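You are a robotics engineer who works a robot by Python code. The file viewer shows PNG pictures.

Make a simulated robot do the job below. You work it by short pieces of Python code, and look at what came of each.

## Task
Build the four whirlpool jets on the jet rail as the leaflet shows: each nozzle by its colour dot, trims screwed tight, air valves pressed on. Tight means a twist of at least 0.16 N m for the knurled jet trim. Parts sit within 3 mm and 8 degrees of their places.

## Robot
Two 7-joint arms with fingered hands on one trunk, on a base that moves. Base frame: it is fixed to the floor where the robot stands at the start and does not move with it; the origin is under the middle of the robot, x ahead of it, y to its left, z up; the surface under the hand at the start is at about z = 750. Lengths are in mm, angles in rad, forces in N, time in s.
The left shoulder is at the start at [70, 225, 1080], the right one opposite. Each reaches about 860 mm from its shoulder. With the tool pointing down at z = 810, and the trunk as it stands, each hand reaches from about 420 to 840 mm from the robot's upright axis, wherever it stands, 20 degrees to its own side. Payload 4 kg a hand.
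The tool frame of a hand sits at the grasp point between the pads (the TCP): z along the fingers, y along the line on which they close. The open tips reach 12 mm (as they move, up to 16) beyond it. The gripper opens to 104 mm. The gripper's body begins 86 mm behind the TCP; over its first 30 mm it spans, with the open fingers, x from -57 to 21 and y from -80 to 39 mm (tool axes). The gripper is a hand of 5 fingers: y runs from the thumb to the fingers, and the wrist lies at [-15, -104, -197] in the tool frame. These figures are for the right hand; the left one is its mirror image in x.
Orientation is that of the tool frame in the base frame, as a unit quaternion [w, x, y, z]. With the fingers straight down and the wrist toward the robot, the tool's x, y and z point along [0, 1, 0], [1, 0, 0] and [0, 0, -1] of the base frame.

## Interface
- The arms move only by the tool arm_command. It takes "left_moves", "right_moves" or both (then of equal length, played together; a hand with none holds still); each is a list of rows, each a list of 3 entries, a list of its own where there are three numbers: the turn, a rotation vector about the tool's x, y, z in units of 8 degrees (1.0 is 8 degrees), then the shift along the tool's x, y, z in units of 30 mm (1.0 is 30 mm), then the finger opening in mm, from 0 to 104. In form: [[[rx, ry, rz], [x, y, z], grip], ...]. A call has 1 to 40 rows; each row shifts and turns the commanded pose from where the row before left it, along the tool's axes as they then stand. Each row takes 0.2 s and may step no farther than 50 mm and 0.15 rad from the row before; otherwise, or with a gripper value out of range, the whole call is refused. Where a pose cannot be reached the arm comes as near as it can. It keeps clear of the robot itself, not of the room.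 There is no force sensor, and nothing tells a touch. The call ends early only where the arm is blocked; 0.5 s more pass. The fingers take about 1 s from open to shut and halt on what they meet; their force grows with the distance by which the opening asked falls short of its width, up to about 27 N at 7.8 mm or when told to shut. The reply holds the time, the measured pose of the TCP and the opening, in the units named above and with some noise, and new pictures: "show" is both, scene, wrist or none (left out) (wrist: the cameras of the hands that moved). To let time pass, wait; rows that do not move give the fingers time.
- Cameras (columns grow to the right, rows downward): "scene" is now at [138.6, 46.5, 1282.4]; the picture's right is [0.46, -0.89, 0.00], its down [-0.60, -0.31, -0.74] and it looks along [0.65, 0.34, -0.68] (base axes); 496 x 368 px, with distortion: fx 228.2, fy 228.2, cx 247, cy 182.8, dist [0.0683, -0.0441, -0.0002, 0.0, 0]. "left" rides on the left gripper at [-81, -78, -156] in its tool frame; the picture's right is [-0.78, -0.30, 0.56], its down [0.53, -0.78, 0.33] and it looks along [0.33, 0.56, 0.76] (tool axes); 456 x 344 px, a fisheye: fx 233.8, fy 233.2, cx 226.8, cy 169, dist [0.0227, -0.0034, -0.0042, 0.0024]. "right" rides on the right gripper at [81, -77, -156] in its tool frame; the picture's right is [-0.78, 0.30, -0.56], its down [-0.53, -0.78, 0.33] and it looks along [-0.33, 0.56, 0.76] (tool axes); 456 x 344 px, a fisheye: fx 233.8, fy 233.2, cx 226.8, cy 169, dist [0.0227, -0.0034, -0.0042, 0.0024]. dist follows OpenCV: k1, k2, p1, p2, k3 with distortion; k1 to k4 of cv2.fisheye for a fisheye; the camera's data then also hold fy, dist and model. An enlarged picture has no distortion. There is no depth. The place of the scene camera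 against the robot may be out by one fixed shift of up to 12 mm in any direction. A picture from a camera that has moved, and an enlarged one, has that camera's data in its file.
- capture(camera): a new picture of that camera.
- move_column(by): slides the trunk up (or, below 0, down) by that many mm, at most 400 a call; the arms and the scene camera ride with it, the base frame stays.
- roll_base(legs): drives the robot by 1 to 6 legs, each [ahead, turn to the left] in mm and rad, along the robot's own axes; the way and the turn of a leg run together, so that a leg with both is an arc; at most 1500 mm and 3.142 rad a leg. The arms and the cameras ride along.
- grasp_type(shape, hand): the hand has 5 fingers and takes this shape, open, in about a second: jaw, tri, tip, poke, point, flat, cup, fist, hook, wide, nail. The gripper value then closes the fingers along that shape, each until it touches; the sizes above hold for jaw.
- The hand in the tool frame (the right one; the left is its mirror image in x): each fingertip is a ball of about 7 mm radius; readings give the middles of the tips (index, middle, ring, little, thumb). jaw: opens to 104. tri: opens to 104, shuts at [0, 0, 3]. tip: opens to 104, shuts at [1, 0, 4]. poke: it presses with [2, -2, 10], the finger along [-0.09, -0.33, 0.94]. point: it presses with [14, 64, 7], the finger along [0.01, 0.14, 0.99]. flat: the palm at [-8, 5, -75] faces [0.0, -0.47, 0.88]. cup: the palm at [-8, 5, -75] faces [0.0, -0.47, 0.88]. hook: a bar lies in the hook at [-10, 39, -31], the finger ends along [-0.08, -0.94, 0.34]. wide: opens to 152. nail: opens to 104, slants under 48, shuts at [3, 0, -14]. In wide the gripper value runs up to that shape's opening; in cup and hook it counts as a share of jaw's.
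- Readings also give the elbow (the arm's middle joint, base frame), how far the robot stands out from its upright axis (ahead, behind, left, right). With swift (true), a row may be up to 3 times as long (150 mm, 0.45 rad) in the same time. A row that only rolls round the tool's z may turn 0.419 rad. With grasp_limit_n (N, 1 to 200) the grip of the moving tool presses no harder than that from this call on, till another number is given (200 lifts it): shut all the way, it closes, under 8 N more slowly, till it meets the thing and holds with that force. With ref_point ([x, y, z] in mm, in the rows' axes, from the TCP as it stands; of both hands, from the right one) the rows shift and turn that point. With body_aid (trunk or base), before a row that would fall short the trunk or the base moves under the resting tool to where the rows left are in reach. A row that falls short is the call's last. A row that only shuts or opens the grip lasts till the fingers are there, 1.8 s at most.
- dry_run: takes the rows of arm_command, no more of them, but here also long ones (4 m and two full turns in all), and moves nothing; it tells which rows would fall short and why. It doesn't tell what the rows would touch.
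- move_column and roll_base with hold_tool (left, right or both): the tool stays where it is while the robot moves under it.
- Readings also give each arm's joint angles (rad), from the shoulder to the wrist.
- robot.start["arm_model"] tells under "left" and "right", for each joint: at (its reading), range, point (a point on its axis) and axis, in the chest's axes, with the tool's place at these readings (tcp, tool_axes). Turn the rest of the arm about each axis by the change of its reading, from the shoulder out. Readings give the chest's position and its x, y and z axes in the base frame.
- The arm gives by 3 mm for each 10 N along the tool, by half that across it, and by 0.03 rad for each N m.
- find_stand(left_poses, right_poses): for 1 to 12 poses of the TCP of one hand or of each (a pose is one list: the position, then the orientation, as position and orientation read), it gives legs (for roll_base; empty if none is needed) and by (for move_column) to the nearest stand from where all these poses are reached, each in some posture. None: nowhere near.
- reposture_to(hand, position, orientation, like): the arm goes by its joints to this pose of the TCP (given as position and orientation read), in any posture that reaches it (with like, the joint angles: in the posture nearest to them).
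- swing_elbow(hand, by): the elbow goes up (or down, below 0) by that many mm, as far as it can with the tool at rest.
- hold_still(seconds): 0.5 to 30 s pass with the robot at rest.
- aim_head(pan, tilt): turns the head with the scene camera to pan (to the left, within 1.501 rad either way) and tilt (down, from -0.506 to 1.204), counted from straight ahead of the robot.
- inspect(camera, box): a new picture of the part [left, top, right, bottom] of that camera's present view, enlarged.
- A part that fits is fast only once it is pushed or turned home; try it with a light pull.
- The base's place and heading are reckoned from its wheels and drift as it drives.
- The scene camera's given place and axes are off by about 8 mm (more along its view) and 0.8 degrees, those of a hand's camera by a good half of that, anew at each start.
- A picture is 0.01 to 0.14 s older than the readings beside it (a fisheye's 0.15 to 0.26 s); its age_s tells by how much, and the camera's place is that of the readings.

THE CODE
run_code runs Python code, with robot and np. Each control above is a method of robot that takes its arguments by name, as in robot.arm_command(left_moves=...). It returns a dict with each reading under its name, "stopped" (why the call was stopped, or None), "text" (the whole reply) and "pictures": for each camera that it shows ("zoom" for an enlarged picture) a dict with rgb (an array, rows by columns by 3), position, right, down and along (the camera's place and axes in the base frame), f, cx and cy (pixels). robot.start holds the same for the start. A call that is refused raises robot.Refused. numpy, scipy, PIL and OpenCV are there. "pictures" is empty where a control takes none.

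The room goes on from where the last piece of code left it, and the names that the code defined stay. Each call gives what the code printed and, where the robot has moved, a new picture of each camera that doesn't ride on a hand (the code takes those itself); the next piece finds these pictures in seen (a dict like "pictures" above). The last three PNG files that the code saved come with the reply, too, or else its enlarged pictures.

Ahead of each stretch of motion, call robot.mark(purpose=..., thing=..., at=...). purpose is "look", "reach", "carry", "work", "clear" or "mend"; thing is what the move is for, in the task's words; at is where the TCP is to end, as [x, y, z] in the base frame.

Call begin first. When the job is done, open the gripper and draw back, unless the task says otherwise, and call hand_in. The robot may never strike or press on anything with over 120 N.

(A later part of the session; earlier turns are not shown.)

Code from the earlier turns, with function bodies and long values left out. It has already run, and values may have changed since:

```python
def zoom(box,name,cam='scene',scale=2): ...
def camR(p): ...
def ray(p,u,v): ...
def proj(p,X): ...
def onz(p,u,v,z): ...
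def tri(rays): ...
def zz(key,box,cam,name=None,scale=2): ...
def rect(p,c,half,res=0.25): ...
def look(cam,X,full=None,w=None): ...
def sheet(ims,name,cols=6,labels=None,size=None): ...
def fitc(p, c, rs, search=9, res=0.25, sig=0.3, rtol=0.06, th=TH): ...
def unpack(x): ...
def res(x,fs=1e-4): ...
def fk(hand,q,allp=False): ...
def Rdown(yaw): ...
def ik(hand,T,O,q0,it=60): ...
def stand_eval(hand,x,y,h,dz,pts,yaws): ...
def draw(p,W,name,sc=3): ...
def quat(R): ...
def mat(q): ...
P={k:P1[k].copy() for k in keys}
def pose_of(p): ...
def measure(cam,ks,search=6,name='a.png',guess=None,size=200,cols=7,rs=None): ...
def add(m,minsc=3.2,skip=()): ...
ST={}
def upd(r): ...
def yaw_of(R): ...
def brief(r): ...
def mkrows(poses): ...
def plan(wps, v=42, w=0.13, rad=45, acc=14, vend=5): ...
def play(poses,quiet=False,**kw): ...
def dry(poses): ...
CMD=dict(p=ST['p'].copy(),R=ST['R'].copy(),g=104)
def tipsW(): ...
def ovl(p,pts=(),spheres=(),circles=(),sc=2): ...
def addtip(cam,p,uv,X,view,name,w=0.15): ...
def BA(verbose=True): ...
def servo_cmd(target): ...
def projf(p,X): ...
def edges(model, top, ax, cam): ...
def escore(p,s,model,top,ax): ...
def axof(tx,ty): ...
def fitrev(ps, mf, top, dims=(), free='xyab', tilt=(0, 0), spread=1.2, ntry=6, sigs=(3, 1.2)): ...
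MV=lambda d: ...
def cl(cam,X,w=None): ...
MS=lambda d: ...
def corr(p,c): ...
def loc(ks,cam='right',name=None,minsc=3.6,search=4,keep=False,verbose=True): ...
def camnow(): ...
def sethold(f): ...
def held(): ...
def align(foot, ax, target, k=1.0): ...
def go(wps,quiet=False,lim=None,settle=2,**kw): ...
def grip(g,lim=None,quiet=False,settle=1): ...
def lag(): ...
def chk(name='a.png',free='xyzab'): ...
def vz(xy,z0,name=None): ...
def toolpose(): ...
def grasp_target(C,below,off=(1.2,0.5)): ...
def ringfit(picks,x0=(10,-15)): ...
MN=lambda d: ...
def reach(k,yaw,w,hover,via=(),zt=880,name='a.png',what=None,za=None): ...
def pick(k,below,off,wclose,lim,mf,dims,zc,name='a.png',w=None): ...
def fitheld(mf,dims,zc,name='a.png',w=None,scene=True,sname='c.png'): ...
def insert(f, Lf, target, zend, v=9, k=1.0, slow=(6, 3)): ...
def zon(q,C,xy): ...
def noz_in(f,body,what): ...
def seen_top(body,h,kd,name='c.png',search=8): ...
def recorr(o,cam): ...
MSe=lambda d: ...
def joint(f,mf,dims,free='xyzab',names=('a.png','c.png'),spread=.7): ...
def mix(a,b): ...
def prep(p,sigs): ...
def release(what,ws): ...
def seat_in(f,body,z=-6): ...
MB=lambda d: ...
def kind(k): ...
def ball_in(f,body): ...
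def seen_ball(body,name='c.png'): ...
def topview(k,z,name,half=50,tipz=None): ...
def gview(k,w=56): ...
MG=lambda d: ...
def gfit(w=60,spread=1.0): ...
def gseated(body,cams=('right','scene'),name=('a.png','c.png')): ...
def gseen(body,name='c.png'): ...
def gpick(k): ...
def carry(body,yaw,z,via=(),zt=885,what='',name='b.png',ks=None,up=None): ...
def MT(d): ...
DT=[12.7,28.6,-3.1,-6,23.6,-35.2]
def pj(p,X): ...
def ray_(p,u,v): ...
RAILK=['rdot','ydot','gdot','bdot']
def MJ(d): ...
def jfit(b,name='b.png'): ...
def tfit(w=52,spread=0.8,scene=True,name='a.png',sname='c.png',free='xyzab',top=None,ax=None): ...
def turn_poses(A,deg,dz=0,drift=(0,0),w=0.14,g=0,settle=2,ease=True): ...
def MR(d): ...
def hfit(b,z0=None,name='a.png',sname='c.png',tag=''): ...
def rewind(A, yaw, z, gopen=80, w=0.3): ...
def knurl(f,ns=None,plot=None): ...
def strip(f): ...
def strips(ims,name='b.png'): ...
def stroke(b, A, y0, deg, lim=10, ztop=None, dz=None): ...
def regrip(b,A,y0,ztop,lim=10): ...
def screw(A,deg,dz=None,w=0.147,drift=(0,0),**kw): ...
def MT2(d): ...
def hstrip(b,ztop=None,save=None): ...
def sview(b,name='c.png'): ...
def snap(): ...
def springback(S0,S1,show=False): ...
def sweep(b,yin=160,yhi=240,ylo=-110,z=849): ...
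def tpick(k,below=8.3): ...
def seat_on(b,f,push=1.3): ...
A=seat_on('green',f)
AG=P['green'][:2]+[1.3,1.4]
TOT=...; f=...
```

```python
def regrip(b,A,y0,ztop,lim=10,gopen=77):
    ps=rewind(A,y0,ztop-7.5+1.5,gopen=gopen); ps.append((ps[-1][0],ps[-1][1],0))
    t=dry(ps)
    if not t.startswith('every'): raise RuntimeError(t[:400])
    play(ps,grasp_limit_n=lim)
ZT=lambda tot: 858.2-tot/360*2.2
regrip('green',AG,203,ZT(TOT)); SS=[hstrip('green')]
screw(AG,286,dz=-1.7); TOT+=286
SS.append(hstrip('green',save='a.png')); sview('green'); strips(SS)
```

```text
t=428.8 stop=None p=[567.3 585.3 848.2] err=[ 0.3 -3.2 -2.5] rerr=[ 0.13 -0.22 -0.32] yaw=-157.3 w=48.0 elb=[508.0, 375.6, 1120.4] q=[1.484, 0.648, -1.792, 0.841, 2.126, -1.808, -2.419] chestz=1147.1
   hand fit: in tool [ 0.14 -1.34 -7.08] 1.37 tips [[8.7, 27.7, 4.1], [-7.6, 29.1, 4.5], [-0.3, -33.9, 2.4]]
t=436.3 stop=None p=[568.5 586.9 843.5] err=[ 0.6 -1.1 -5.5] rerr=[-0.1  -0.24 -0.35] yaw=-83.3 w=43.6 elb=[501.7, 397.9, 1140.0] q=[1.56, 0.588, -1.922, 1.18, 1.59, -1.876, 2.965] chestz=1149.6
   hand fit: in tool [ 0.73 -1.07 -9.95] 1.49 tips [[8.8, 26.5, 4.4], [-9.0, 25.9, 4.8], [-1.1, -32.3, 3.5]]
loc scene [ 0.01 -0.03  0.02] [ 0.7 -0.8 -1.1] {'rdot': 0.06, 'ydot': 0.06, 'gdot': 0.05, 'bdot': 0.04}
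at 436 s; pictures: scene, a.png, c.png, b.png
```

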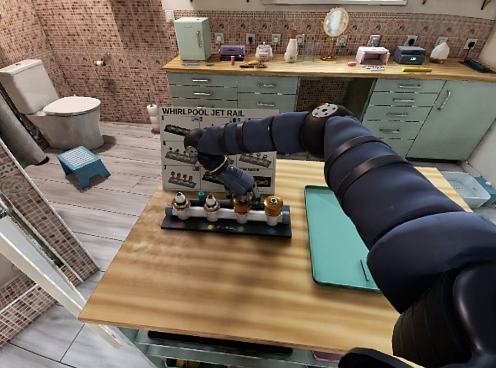

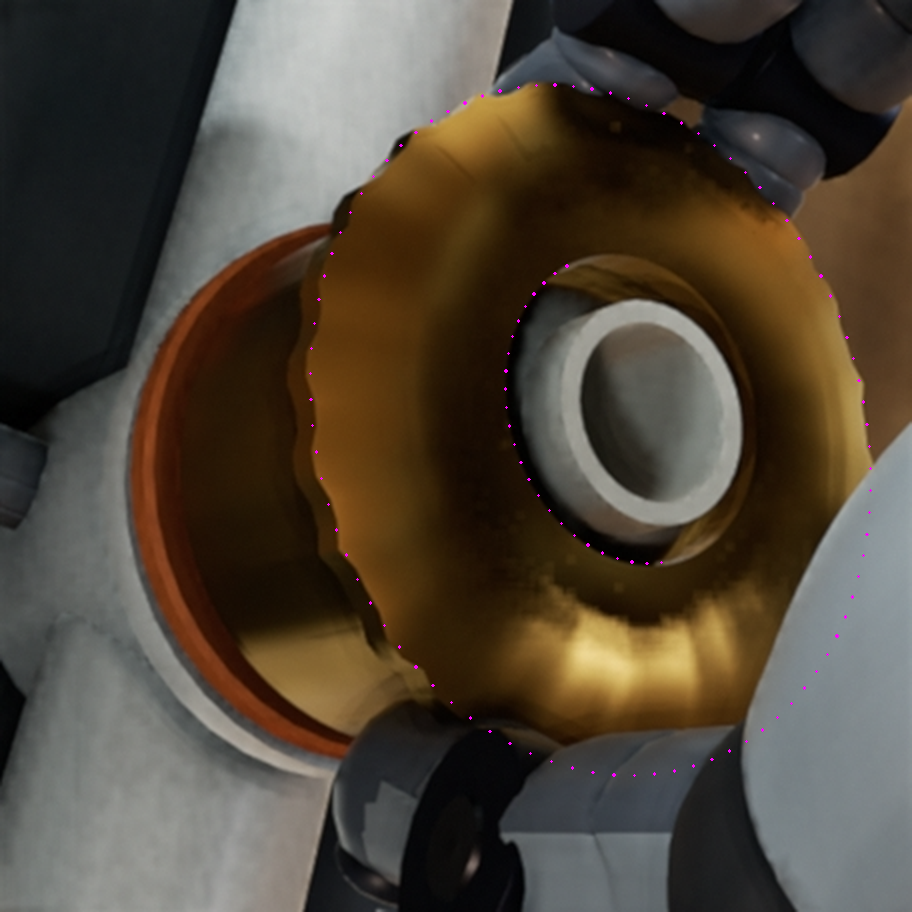

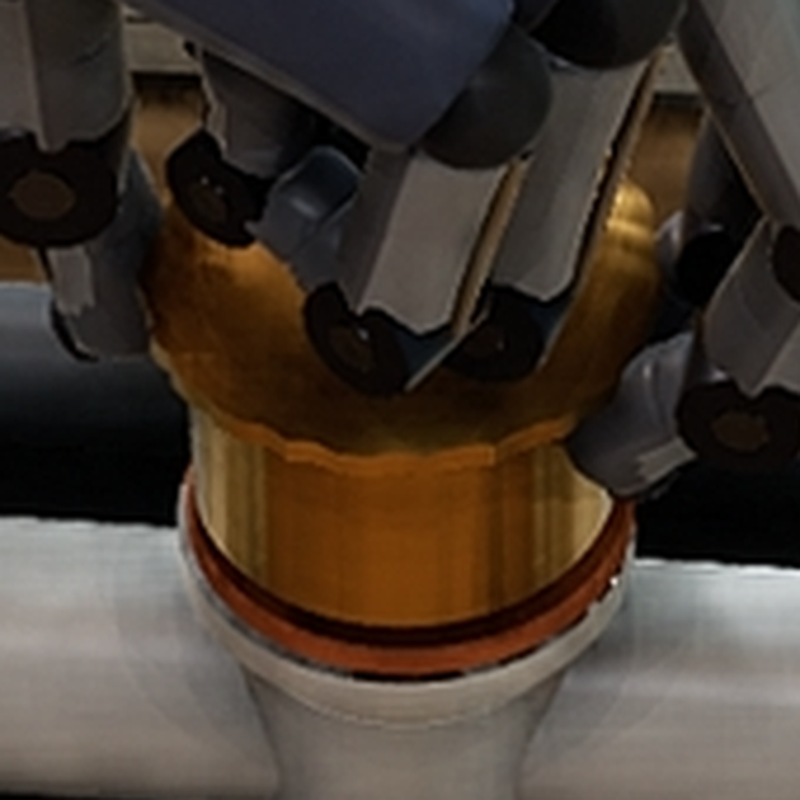

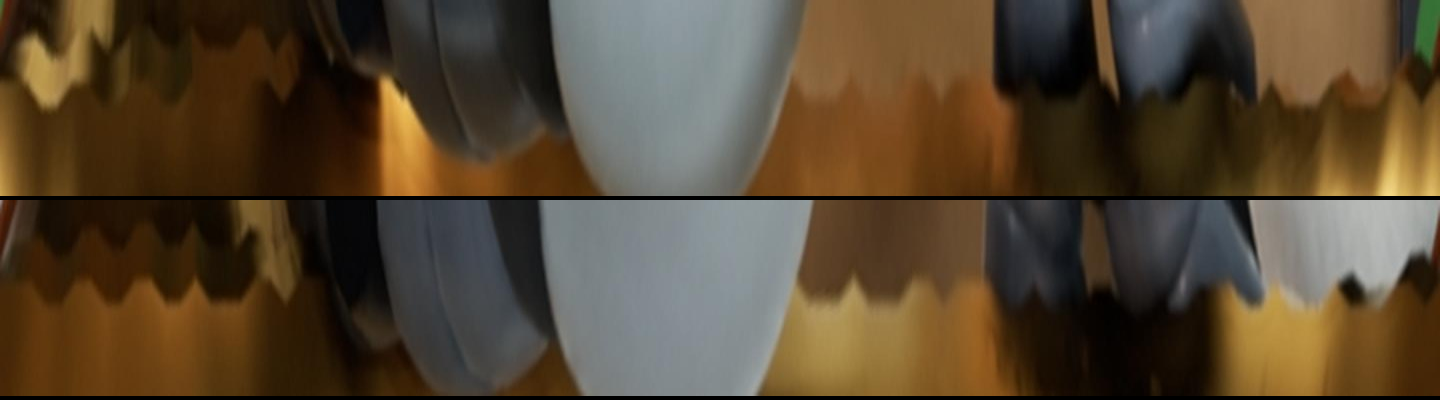

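```python
def regrip(b,A,y0,ztop,lim=10,gopen=77):
    ps=rewind(A,y0,ztop-9.8+1.5,gopen=gopen); ps.append((ps[-1][0],ps[-1][1],0))
    t=dry(ps)
    if not t.startswith('every'): raise RuntimeError(t[:400])
    play(ps,grasp_limit_n=lim)
regrip('green',AG,208,ZT(TOT)); SS=[hstrip('green')]
screw(AG,290,dz=-1.8); TOT+=290
SS.append(hstrip('green',save='a.png')); sview('green'); strips(SS); print(TOT)
```

```text
t=444.3 stop=None p=[569.2 585.1 841.8] err=[ 2.1 -3.3 -4.8] rerr=[-0.2   0.12 -0.1 ] yaw=-152.1 w=42.7 elb=[503.3, 390.4, 1116.1] q=[1.475, 0.609, -1.812, 0.798, 2.098, -1.836, -2.513] chestz=1149.0
   hand fit: in tool [ -0.41   0.6  -12.2 ] 1.19 tips [[8.8, 26.5, 4.4], [-8.9, 27.7, 4.4], [-0.4, -29.6, 3.4]]
t=452.2 stop=None p=[569.6 586.  839.5] err=[ 1.7 -2.  -5.3] rerr=[-0.44 -0.26 -0.09] yaw=-82.1 w=42.1 elb=[502.9, 398.6, 1136.3] q=[1.56, 0.585, -1.934, 1.183, 1.581, -1.868, 2.951] chestz=1148.7
   hand fit: in tool [ -1.01   0.36 -12.19] 1.23 tips [[9.4, 26.1, 4.6], [-9.2, 25.7, 4.3], [-0.4, -29.6, 3.4]]
loc scene [-0.03 -0.04 -0.01] [ 0.7 -0.8 -0.8] {'rdot': 0.04, 'ydot': 0.06, 'gdot': 0.06, 'bdot': 0.04}
824
at 452 s; pictures: scene, a.png, c.png, b.png
```

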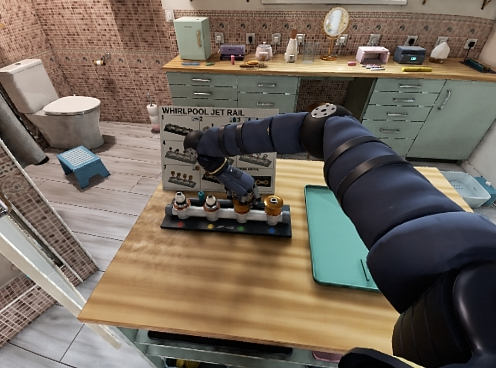

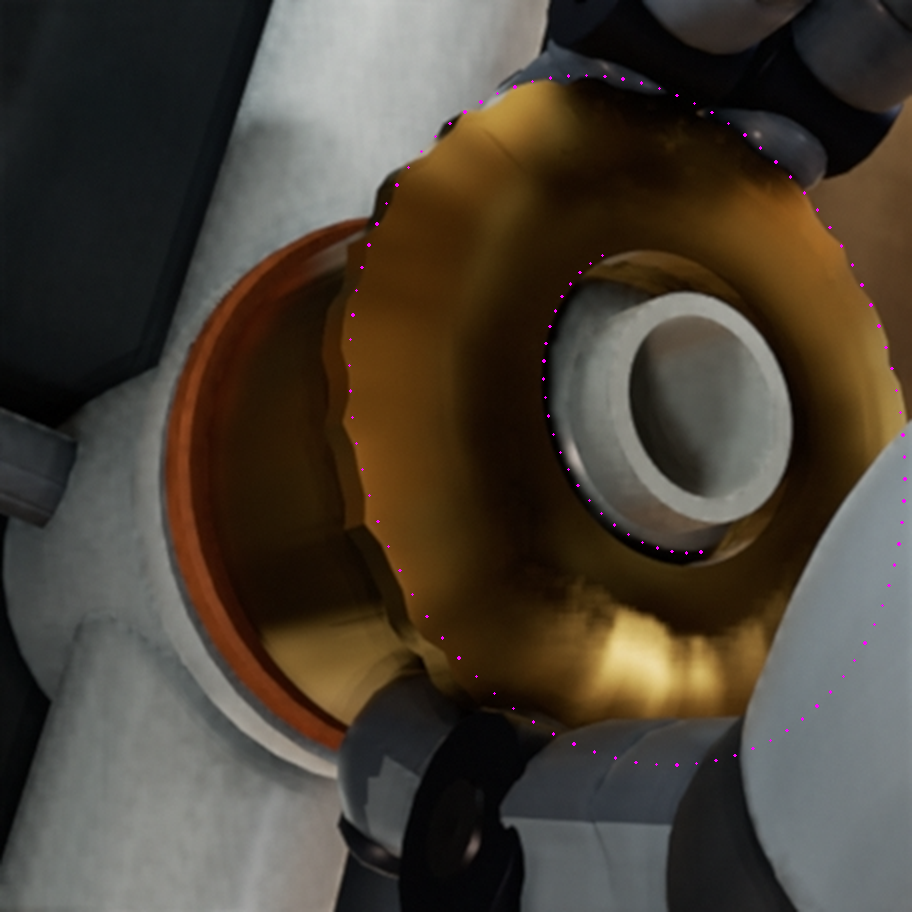

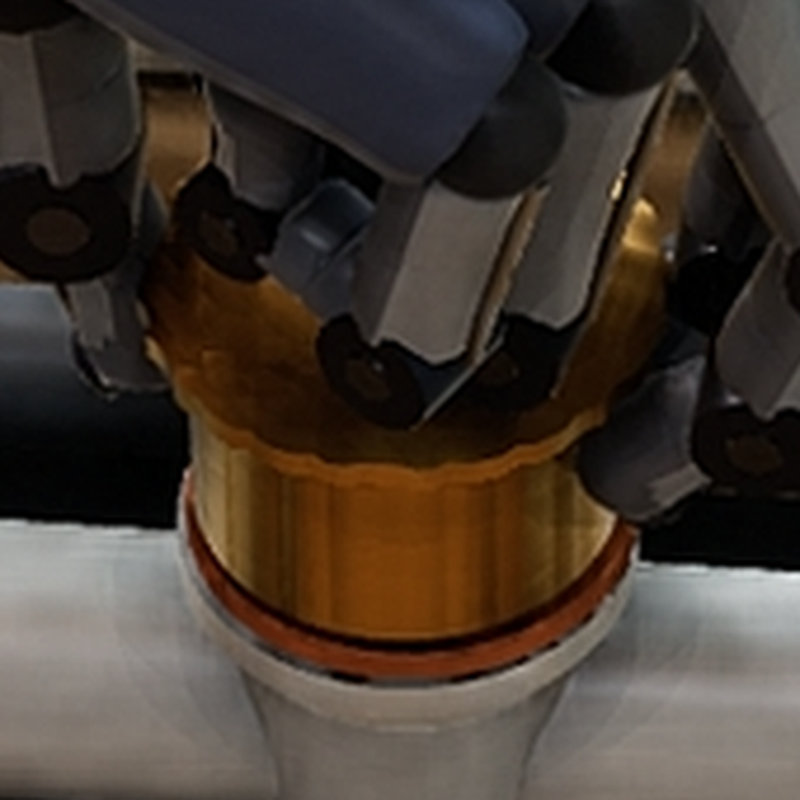

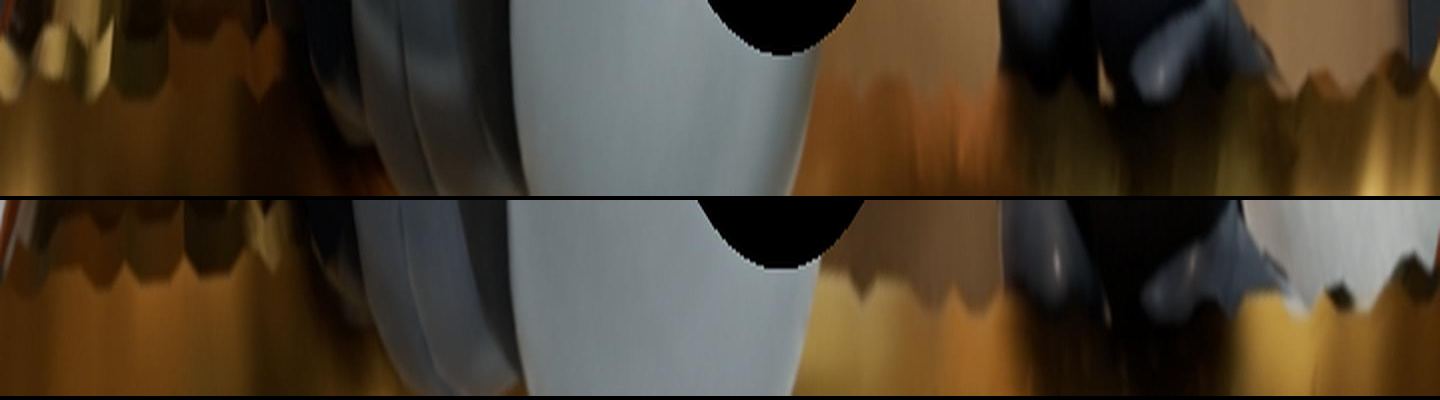

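```python
def regrip(b,A,y0,ztop,lim=10,gopen=77):
    ps=rewind(A,y0,ztop-7.5+1.5,gopen=gopen); ps.append((ps[-1][0],ps[-1][1],0))
    t=dry(ps)
    if not t.startswith('every'): raise RuntimeError(t[:400])
    play(ps,grasp_limit_n=lim)
regrip('green',AG,212,ZT(TOT)); SS=[hstrip('green')]
screw(AG,262,dz=-1.7); TOT+=262
SS.append(hstrip('green',save='a.png')); sview('green'); strips(SS); print(TOT)
```

```text
t=459.7 stop=None p=[568.9 586.7 842.1] err=[ 1.8 -1.7 -5.1] rerr=[ 0.06  0.1  -0.67] yaw=-148.7 w=44.7 elb=[503.9, 389.7, 1115.9] q=[1.471, 0.604, -1.796, 0.806, 2.059, -1.854, -2.555] chestz=1149.2
   hand fit: in tool [  0.86  -1.35 -11.06] 1.32 tips [[9.2, 29.0, 3.7], [-9.5, 27.9, 3.6], [0.2, -30.4, 3.4]]
t=467.0 stop=None p=[567.2 585.3 839.2] err=[-1.1 -2.9 -6.3] rerr=[-0.17 -0.55 -0.12] yaw=-50.1 w=42.8 elb=[512.6, 358.5, 1113.8] q=[1.452, 0.709, -1.738, 1.48, 1.162, -1.881, 2.588] chestz=1147.6
   hand fit: in tool [  1.41  -1.12 -13.73] 1.54 tips [[8.6, 26.5, 3.3], [-8.9, 25.7, 3.5], [-2.6, -30.2, 1.9]]
loc scene [-0.01 -0.06 -0.14] [ 0.8 -0.9 -1.2] {'rdot': 0.02, 'ydot': 0.04, 'gdot': 0.01, 'bdot': 0.01}
1086
at 467 s; pictures: scene, a.png, c.png, b.png
```

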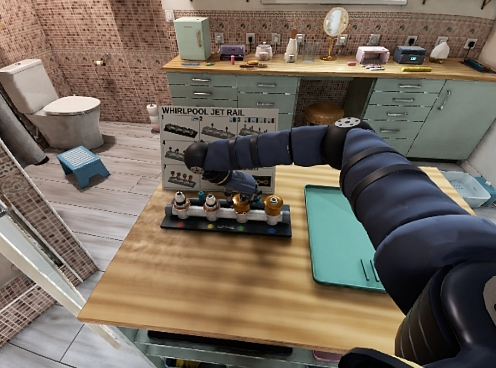

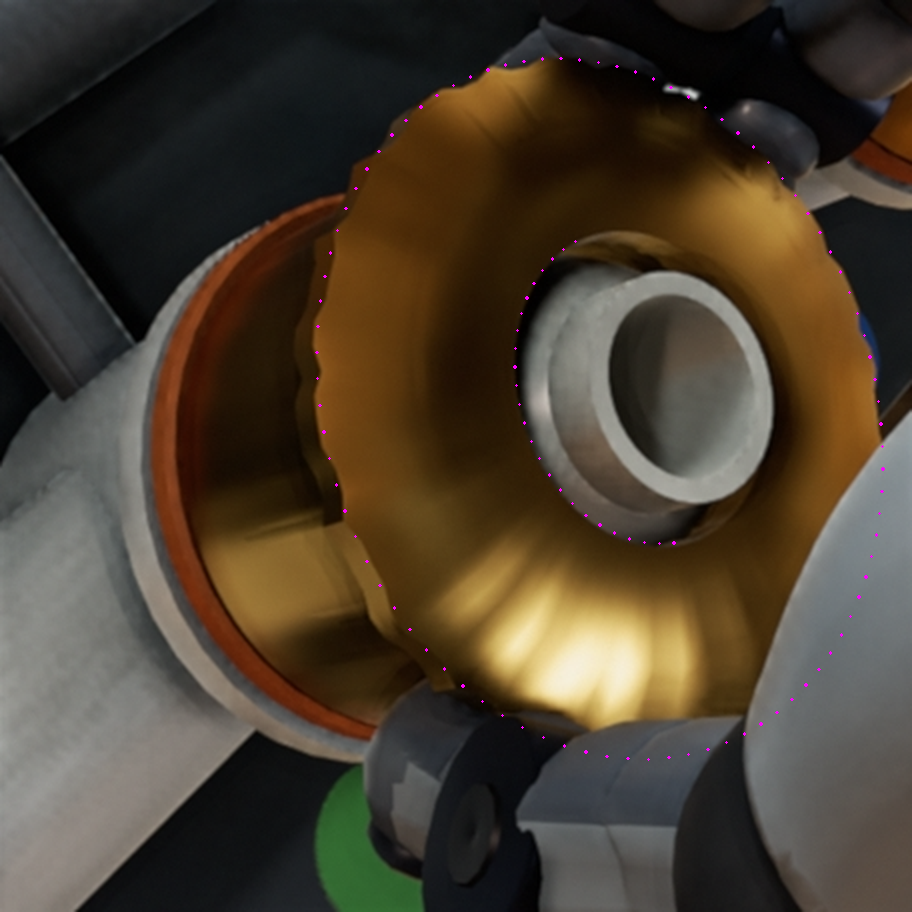

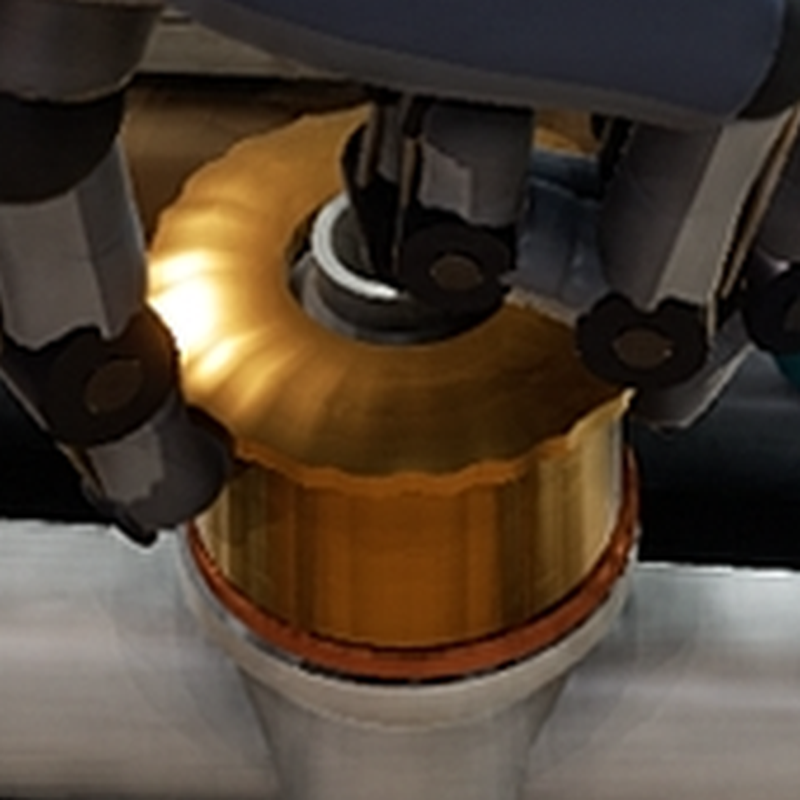

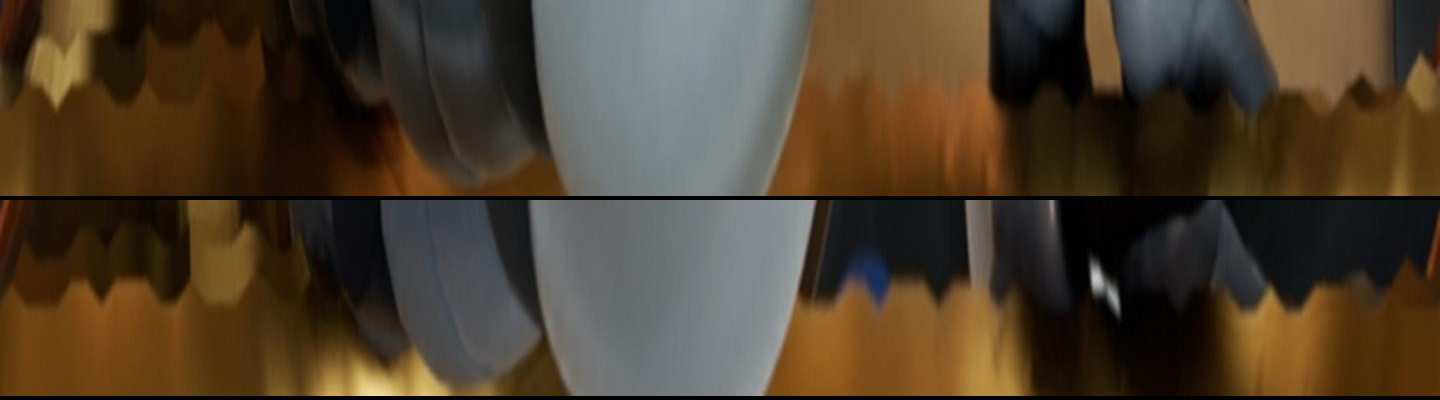

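```python
screw(AG,22,dz=0,w=0.11); TOT+=22
SS.append(hstrip('green',save='a.png')); sview('green'); strips(SS); S0=snap()
```

```text
t=468.9 stop=None p=[568.7 586.1 836.9] err=[ 0.7 -2.  -8.6] rerr=[-0.3  -0.28 -0.17] yaw=-72.2 w=42.9 elb=[504.8, 385.2, 1124.8] q=[1.518, 0.62, -1.847, 1.274, 1.429, -1.89, 2.847] chestz=1146.0
   hand fit: in tool [  8.88  -6.09 -12.  ] 0.95 tips [[8.6, 26.5, 3.3], [-8.6, 27.2, 4.2], [1.1, -29.2, 2.6]]
loc scene [-0.02 -0.06 -0.11] [ 0.8 -0.9 -1.3] {'rdot': 0.02, 'ydot': 0.04, 'gdot': 0.02, 'bdot': 0.01}
at 469 s; pictures: scene, a.png, c.png, b.png
```

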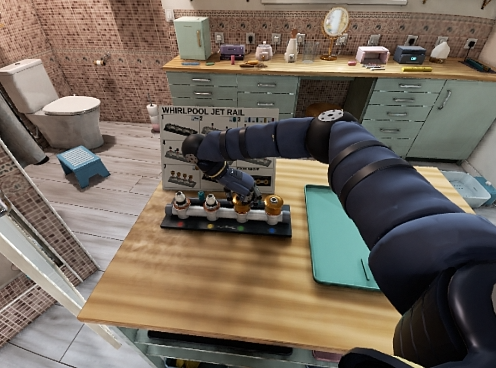

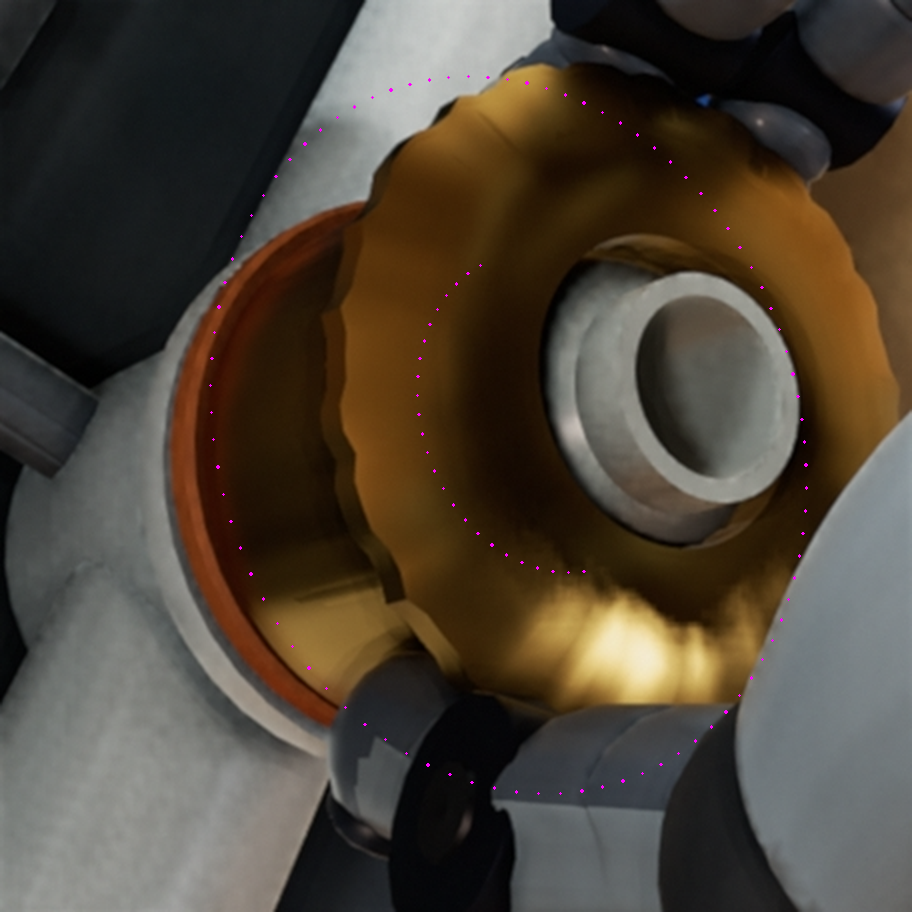

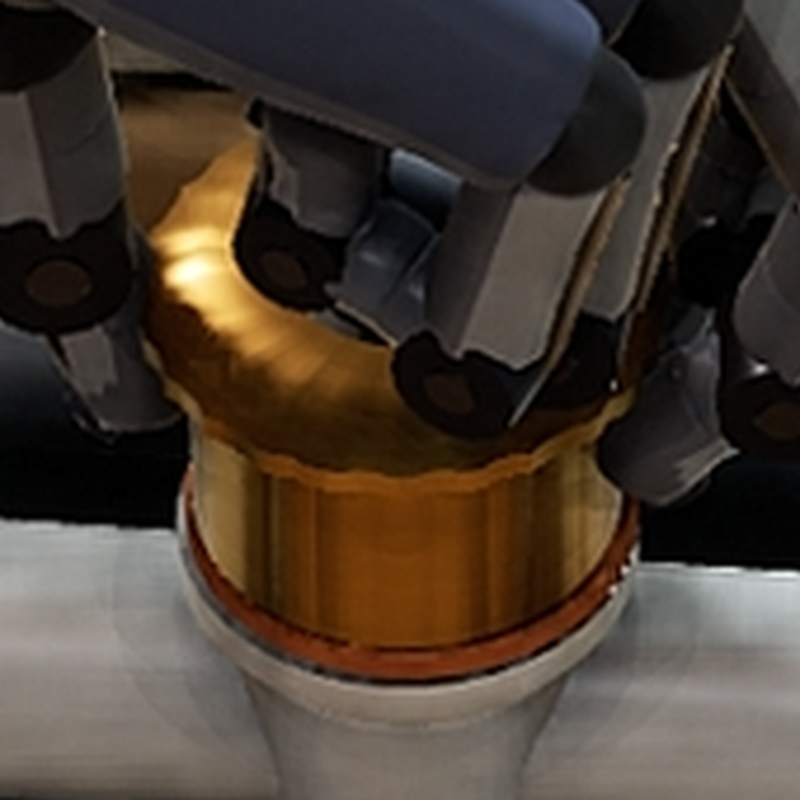

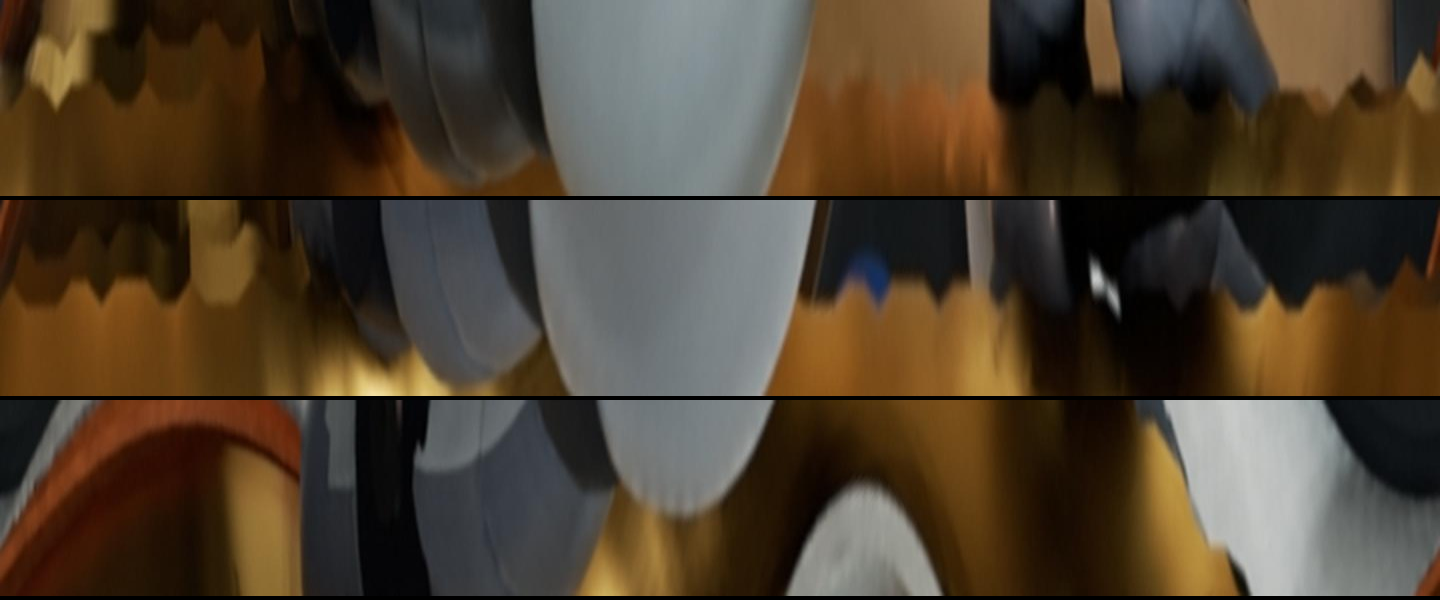

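```python
def hstrip(b,ztop=None,save=None):
    loc(RAILK,verbose=False); tp,tR=toolpose()
    best=None
    p1=cl('right',tp+tR@np.array([0,-1,4]),46)
    for zz in (-6,-9.5,-13,-16):
        top=tp+tR@np.array([0,-1.0,zz])
        f=fitrev([p1],MT2,top,dims=DT,free='xyz',spread=1.0,ntry=4); f['p1']=p1
        it=tR.T@(f['top']-tp)
        if np.hypot(it[0],it[1]+1)<4.5 and (best is None or f['sc']>best['sc']): best=f
    f=best
    if save: f['ims'][0].save(save)
    print('   hand fit: in tool',(tR.T@(f['top']-tp)).round(2),round(f['sc'],2),'tips',ST['tips'][[0,1,4]].round(1).tolist())
    return strip(f)
SS[-1]=hstrip('green',save='a.png'); strips(SS)
```

```text
hand fit: in tool [  0.48   0.43 -13.53] 1.46 tips [[8.6, 26.5, 3.3], [-8.6, 27.2, 4.2], [1.1, -29.2, 2.6]]
at 469 s; pictures: a.png, b.png
```

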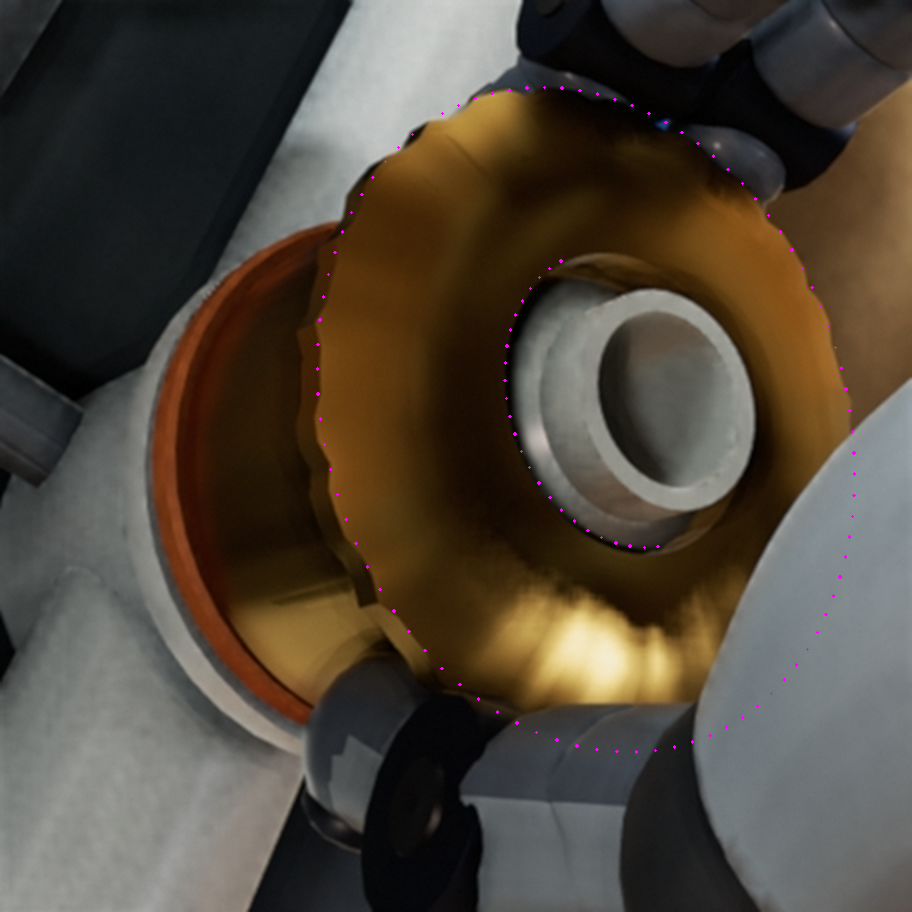

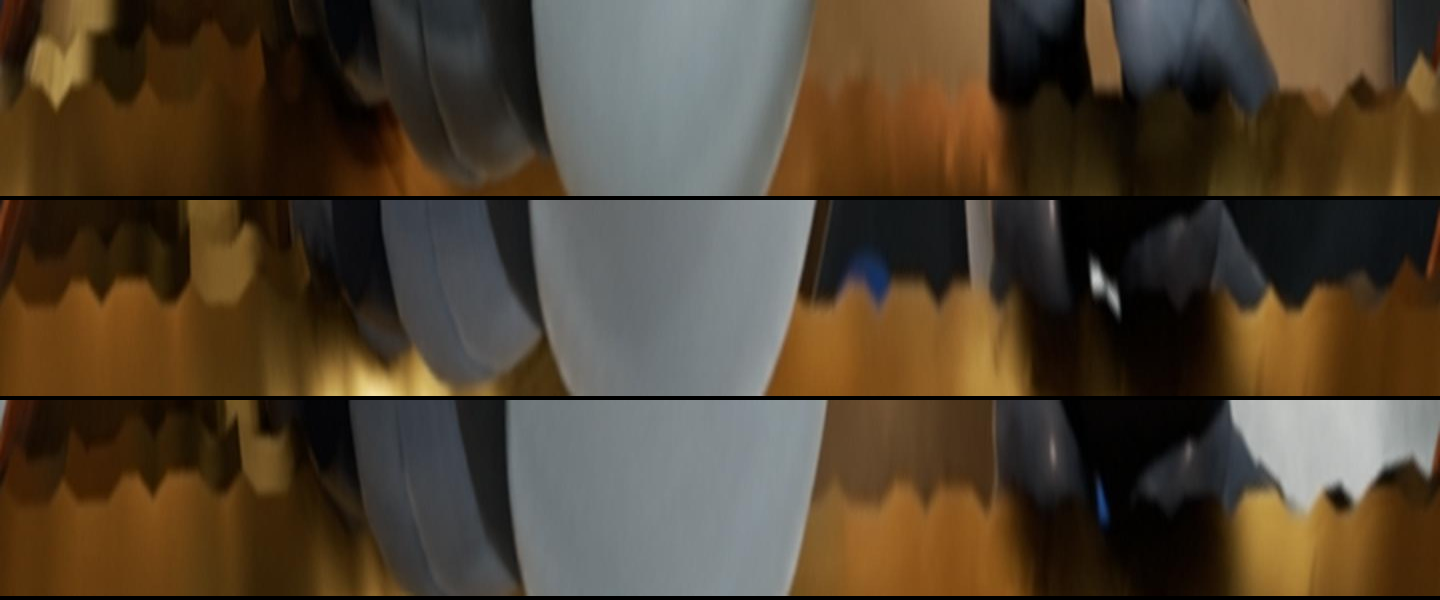

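```python
play([(CMD['p'].copy(),CMD['R'].copy(),77),(CMD['p'].copy(),CMD['R'].copy(),77)])
S1=snap()
om=springback(S0,S1,True); sview('green')
```

```text
t=470.6 stop=None p=[569.1 586.3 839. ] err=[ 1.1 -1.8 -6.5] rerr=[-0.08 -0.24 -0.39] yaw=-72.4 w=77.5 elb=[505.1, 386.3, 1127.0] q=[1.52, 0.623, -1.843, 1.276, 1.433, -1.89, 2.85] chestz=1146.0
spring-back by pictures deg [ 0.5   0.08 -0.52] TCP shift [ 0.54 -0.3   1.39] n 291 res 0.041 -> twist 0.30 N m | by readings [ 0.23  0.03 -0.23]
loc scene [-0.   -0.07 -0.21] [ 0.8 -0.8 -1.2] {'rdot': 0.02, 'ydot': 0.04, 'gdot': 0.01, 'bdot': 0.03}
at 471 s; pictures: scene, a.png, c.png
```

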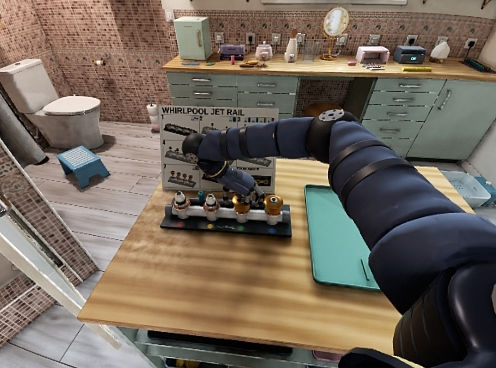

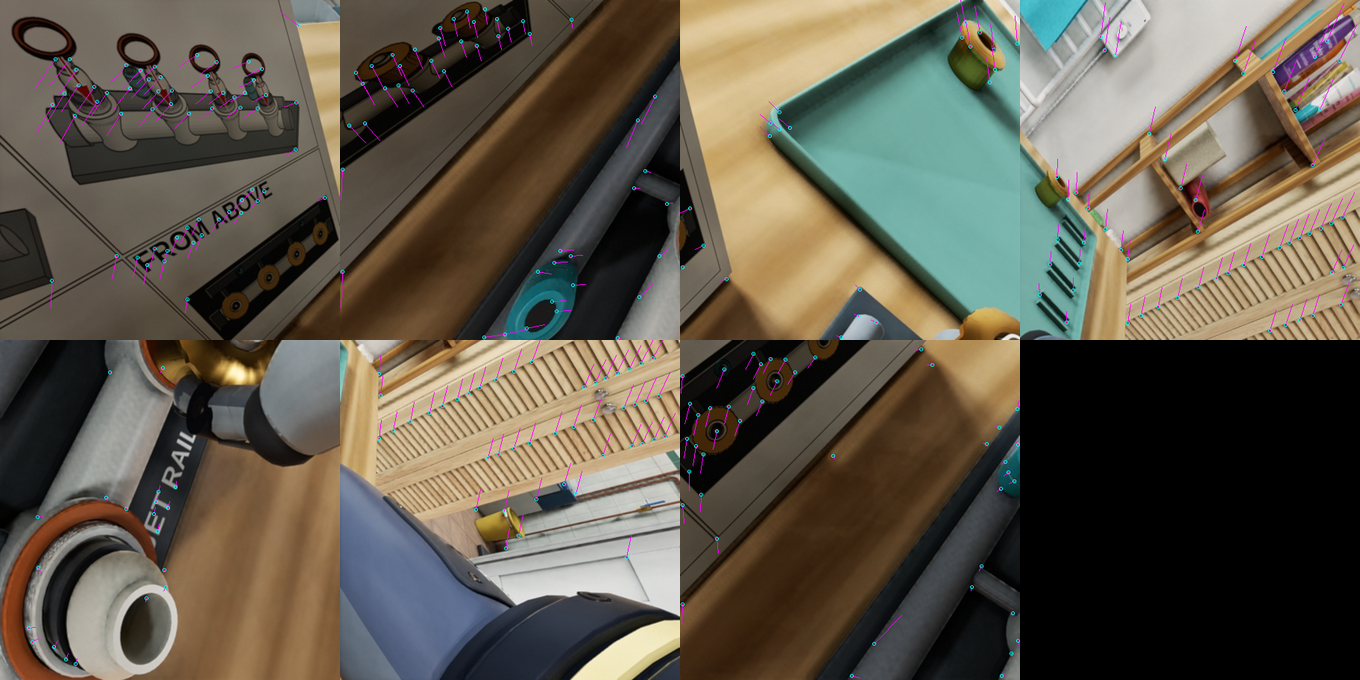

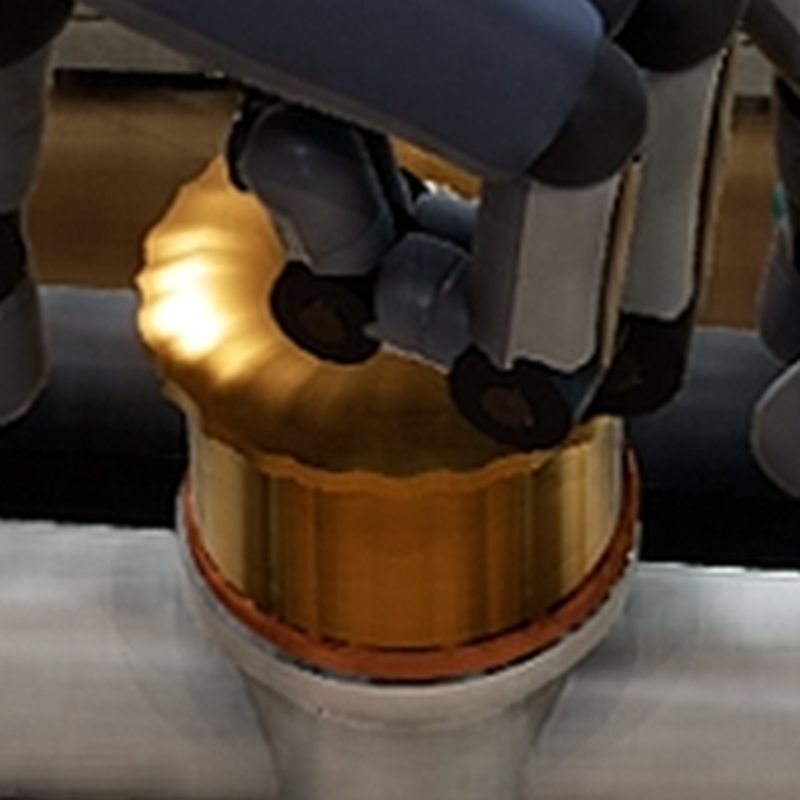

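```python
robot.mark(purpose='work',thing='jet trim',at=[566,587,846])
ps=rewind(AG,45,849.5,gopen=77); ps.append((ps[-1][0],ps[-1][1],0))
print(dry(ps)[:60]); play(ps,grasp_limit_n=11)
SS=[hstrip('green')]; pA=sview('green','tmp.jpg')
screw(AG,24,dz=0,w=0.11)
SS.append(hstrip('green',save='tmp.jpg')); pB=sview('green'); strips(SS); S0=snap()
play([(CMD['p'].copy(),CMD['R'].copy(),77),(CMD['p'].copy(),CMD['R'].copy(),77)])
S1=snap(); om=springback(S0,S1,False)
```

```text
every row is in reach
right fingertips at the last pose, as 
t=474.9 stop=None p=[568.8 587.1 842.5] err=[ 0.5 -2.3 -7. ] rerr=[ 0.11 -0.04 -0.65] yaw=44.4 w=45.9 elb=[525.7, 217.8, 1158.2] q=[1.689, 1.133, -2.084, 1.909, 0.792, -0.88, 1.314] chestz=1152.5
   hand fit: in tool [  1.46  -3.1  -10.2 ] 1.43 tips [[8.8, 27.5, 4.0], [-8.9, 26.8, 4.1], [-0.2, -34.1, 2.9]]
loc scene [-0.03 -0.03  0.01] [ 0.8 -0.9 -0.7] {'rdot': 0.05, 'ydot': 0.07, 'gdot': 0.04, 'bdot': 0.03}
t=476.6 stop=None p=[569.5 585.8 840.4] err=[ 1.  -3.3 -9.1] rerr=[-0.22 -0.12  0.35] yaw=21.3 w=41.7 elb=[527.3, 252.1, 1159.4] q=[1.679, 1.026, -2.068, 1.911, 0.782, -1.187, 1.726] chestz=1148.1
   hand fit: in tool [  2.16  -1.33 -10.3 ] 1.51 tips [[10.1, 26.9, 4.0], [-9.1, 24.7, 3.9], [-4.9, -32.2, 2.0]]
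loc scene [-0.05 -0.    0.13] [ 0.6 -0.6 -0.5] {'rdot': 0.01, 'ydot': 0.0, 'gdot': 0.01, 'bdot': 0.01}
t=478.3 stop=None p=[568.2 585.7 842.1] err=[-0.3 -3.4 -7.4] rerr=[-0.22 -0.12 -0.22] yaw=20.8 w=75.4 elb=[526.3, 253.5, 1161.5] q=[1.681, 1.023, -2.065, 1.909, 0.791, -1.197, 1.733] chestz=1148.8
spring-back by pictures deg [ 0.06  0.04 -0.59] TCP shift [-0.36  1.08  2.39] n 260 res 0.053 -> twist 0.34 N m | by readings [ 0.   -0.   -0.57]
at 478 s; pictures: scene, c.png, b.png
```

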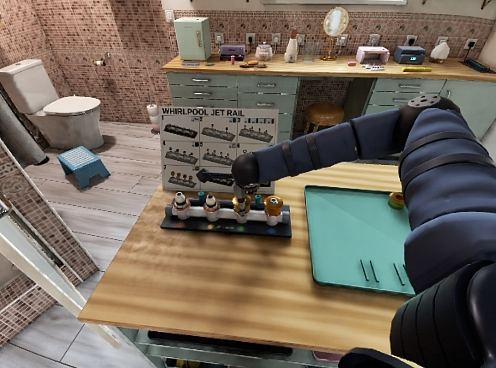

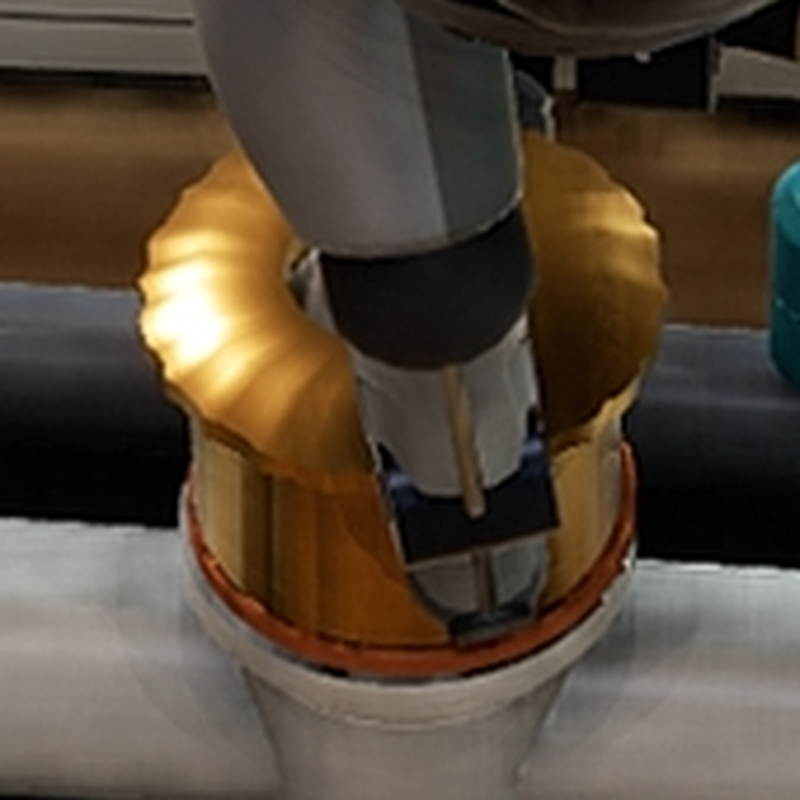

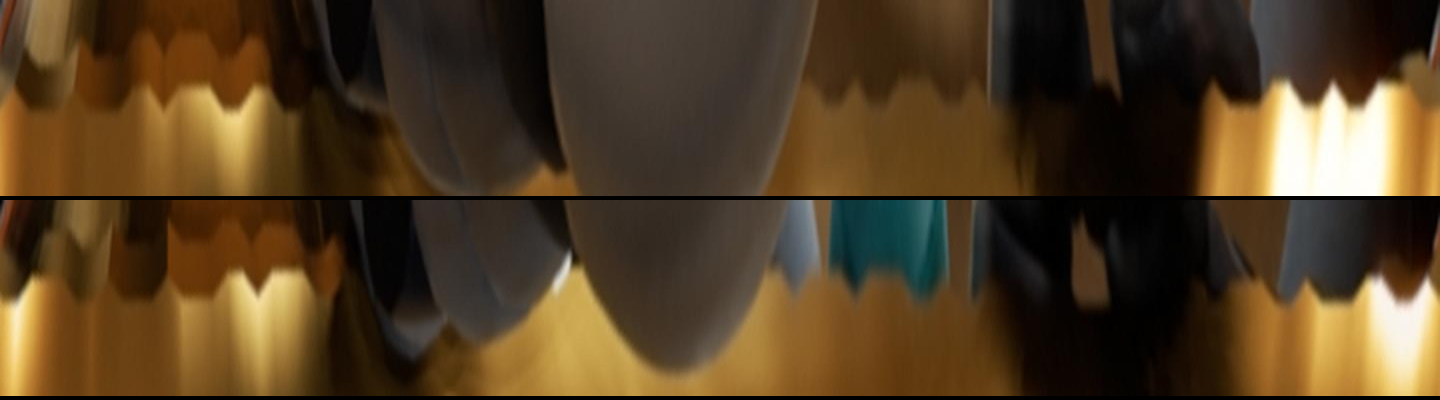

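```python
loc(RAILK); tp,tR=toolpose(); print(tp-CMD['p'])
CMD['p'][2]+= (tp-CMD['p'])[2]+1.3
CMD['g']=77
robot.mark(purpose='clear',thing='jet trim',at=[568,589,882])
reach('trim3',25,80,815,via=[([680,400,882],22,None)],zt=882,za=835,what='jet trim',name='tmp.jpg')
print(toolpose()[0]-CMD['p'])
f=tpick('trim3')
```

```text
loc right [ 0.38 -0.45 -0.24] [1.  3.4 1.8] {'rdot': 0.02, 'ydot': 0.01, 'gdot': 0.03, 'bdot': 0.03}
[ 0.346 -2.451 -6.504]
t=482.4 stop=None p=[805.6 105.4 812.6] err=[-1.5 -4.  -2.4] rerr=[-0.03 -0.25 -0.25] yaw=24.8 w=77.2 elb=[419.6, 22.9, 1097.7] q=[2.009, 1.854, -2.274, 1.033, 1.885, -0.656, -0.443] chestz=1145.0
loc right [0. 0. 0.] [0. 0. 0.] {}
lag [-1.188 -1.783 -5.063]
[-2.84  -3.17  -3.275]
seen [-1.652  0.74   0.   ] 2.16
corr [  1.649   4.343 -29.433]
t=484.9 stop=None p=[805.7 110.5 784.5] err=[-3.1 -3.2 -1.1] rerr=[-0.06 -0.1  -0.25] yaw=24.7 w=47.8 elb=[427.9, 33.6, 1095.7] q=[2.114, 1.817, -2.487, 0.981, 2.009, -0.576, -0.513] chestz=1145.0
[[9.3, 30.7, 3.9], [-9.5, 31.1, 4.0], [-0.1, -32.3, 2.8]]
in tool [-2.65  0.29 -6.05] tilt [-1.7 -0.7] 1.65
at 485 s; pictures: scene, b.png, a.png
```

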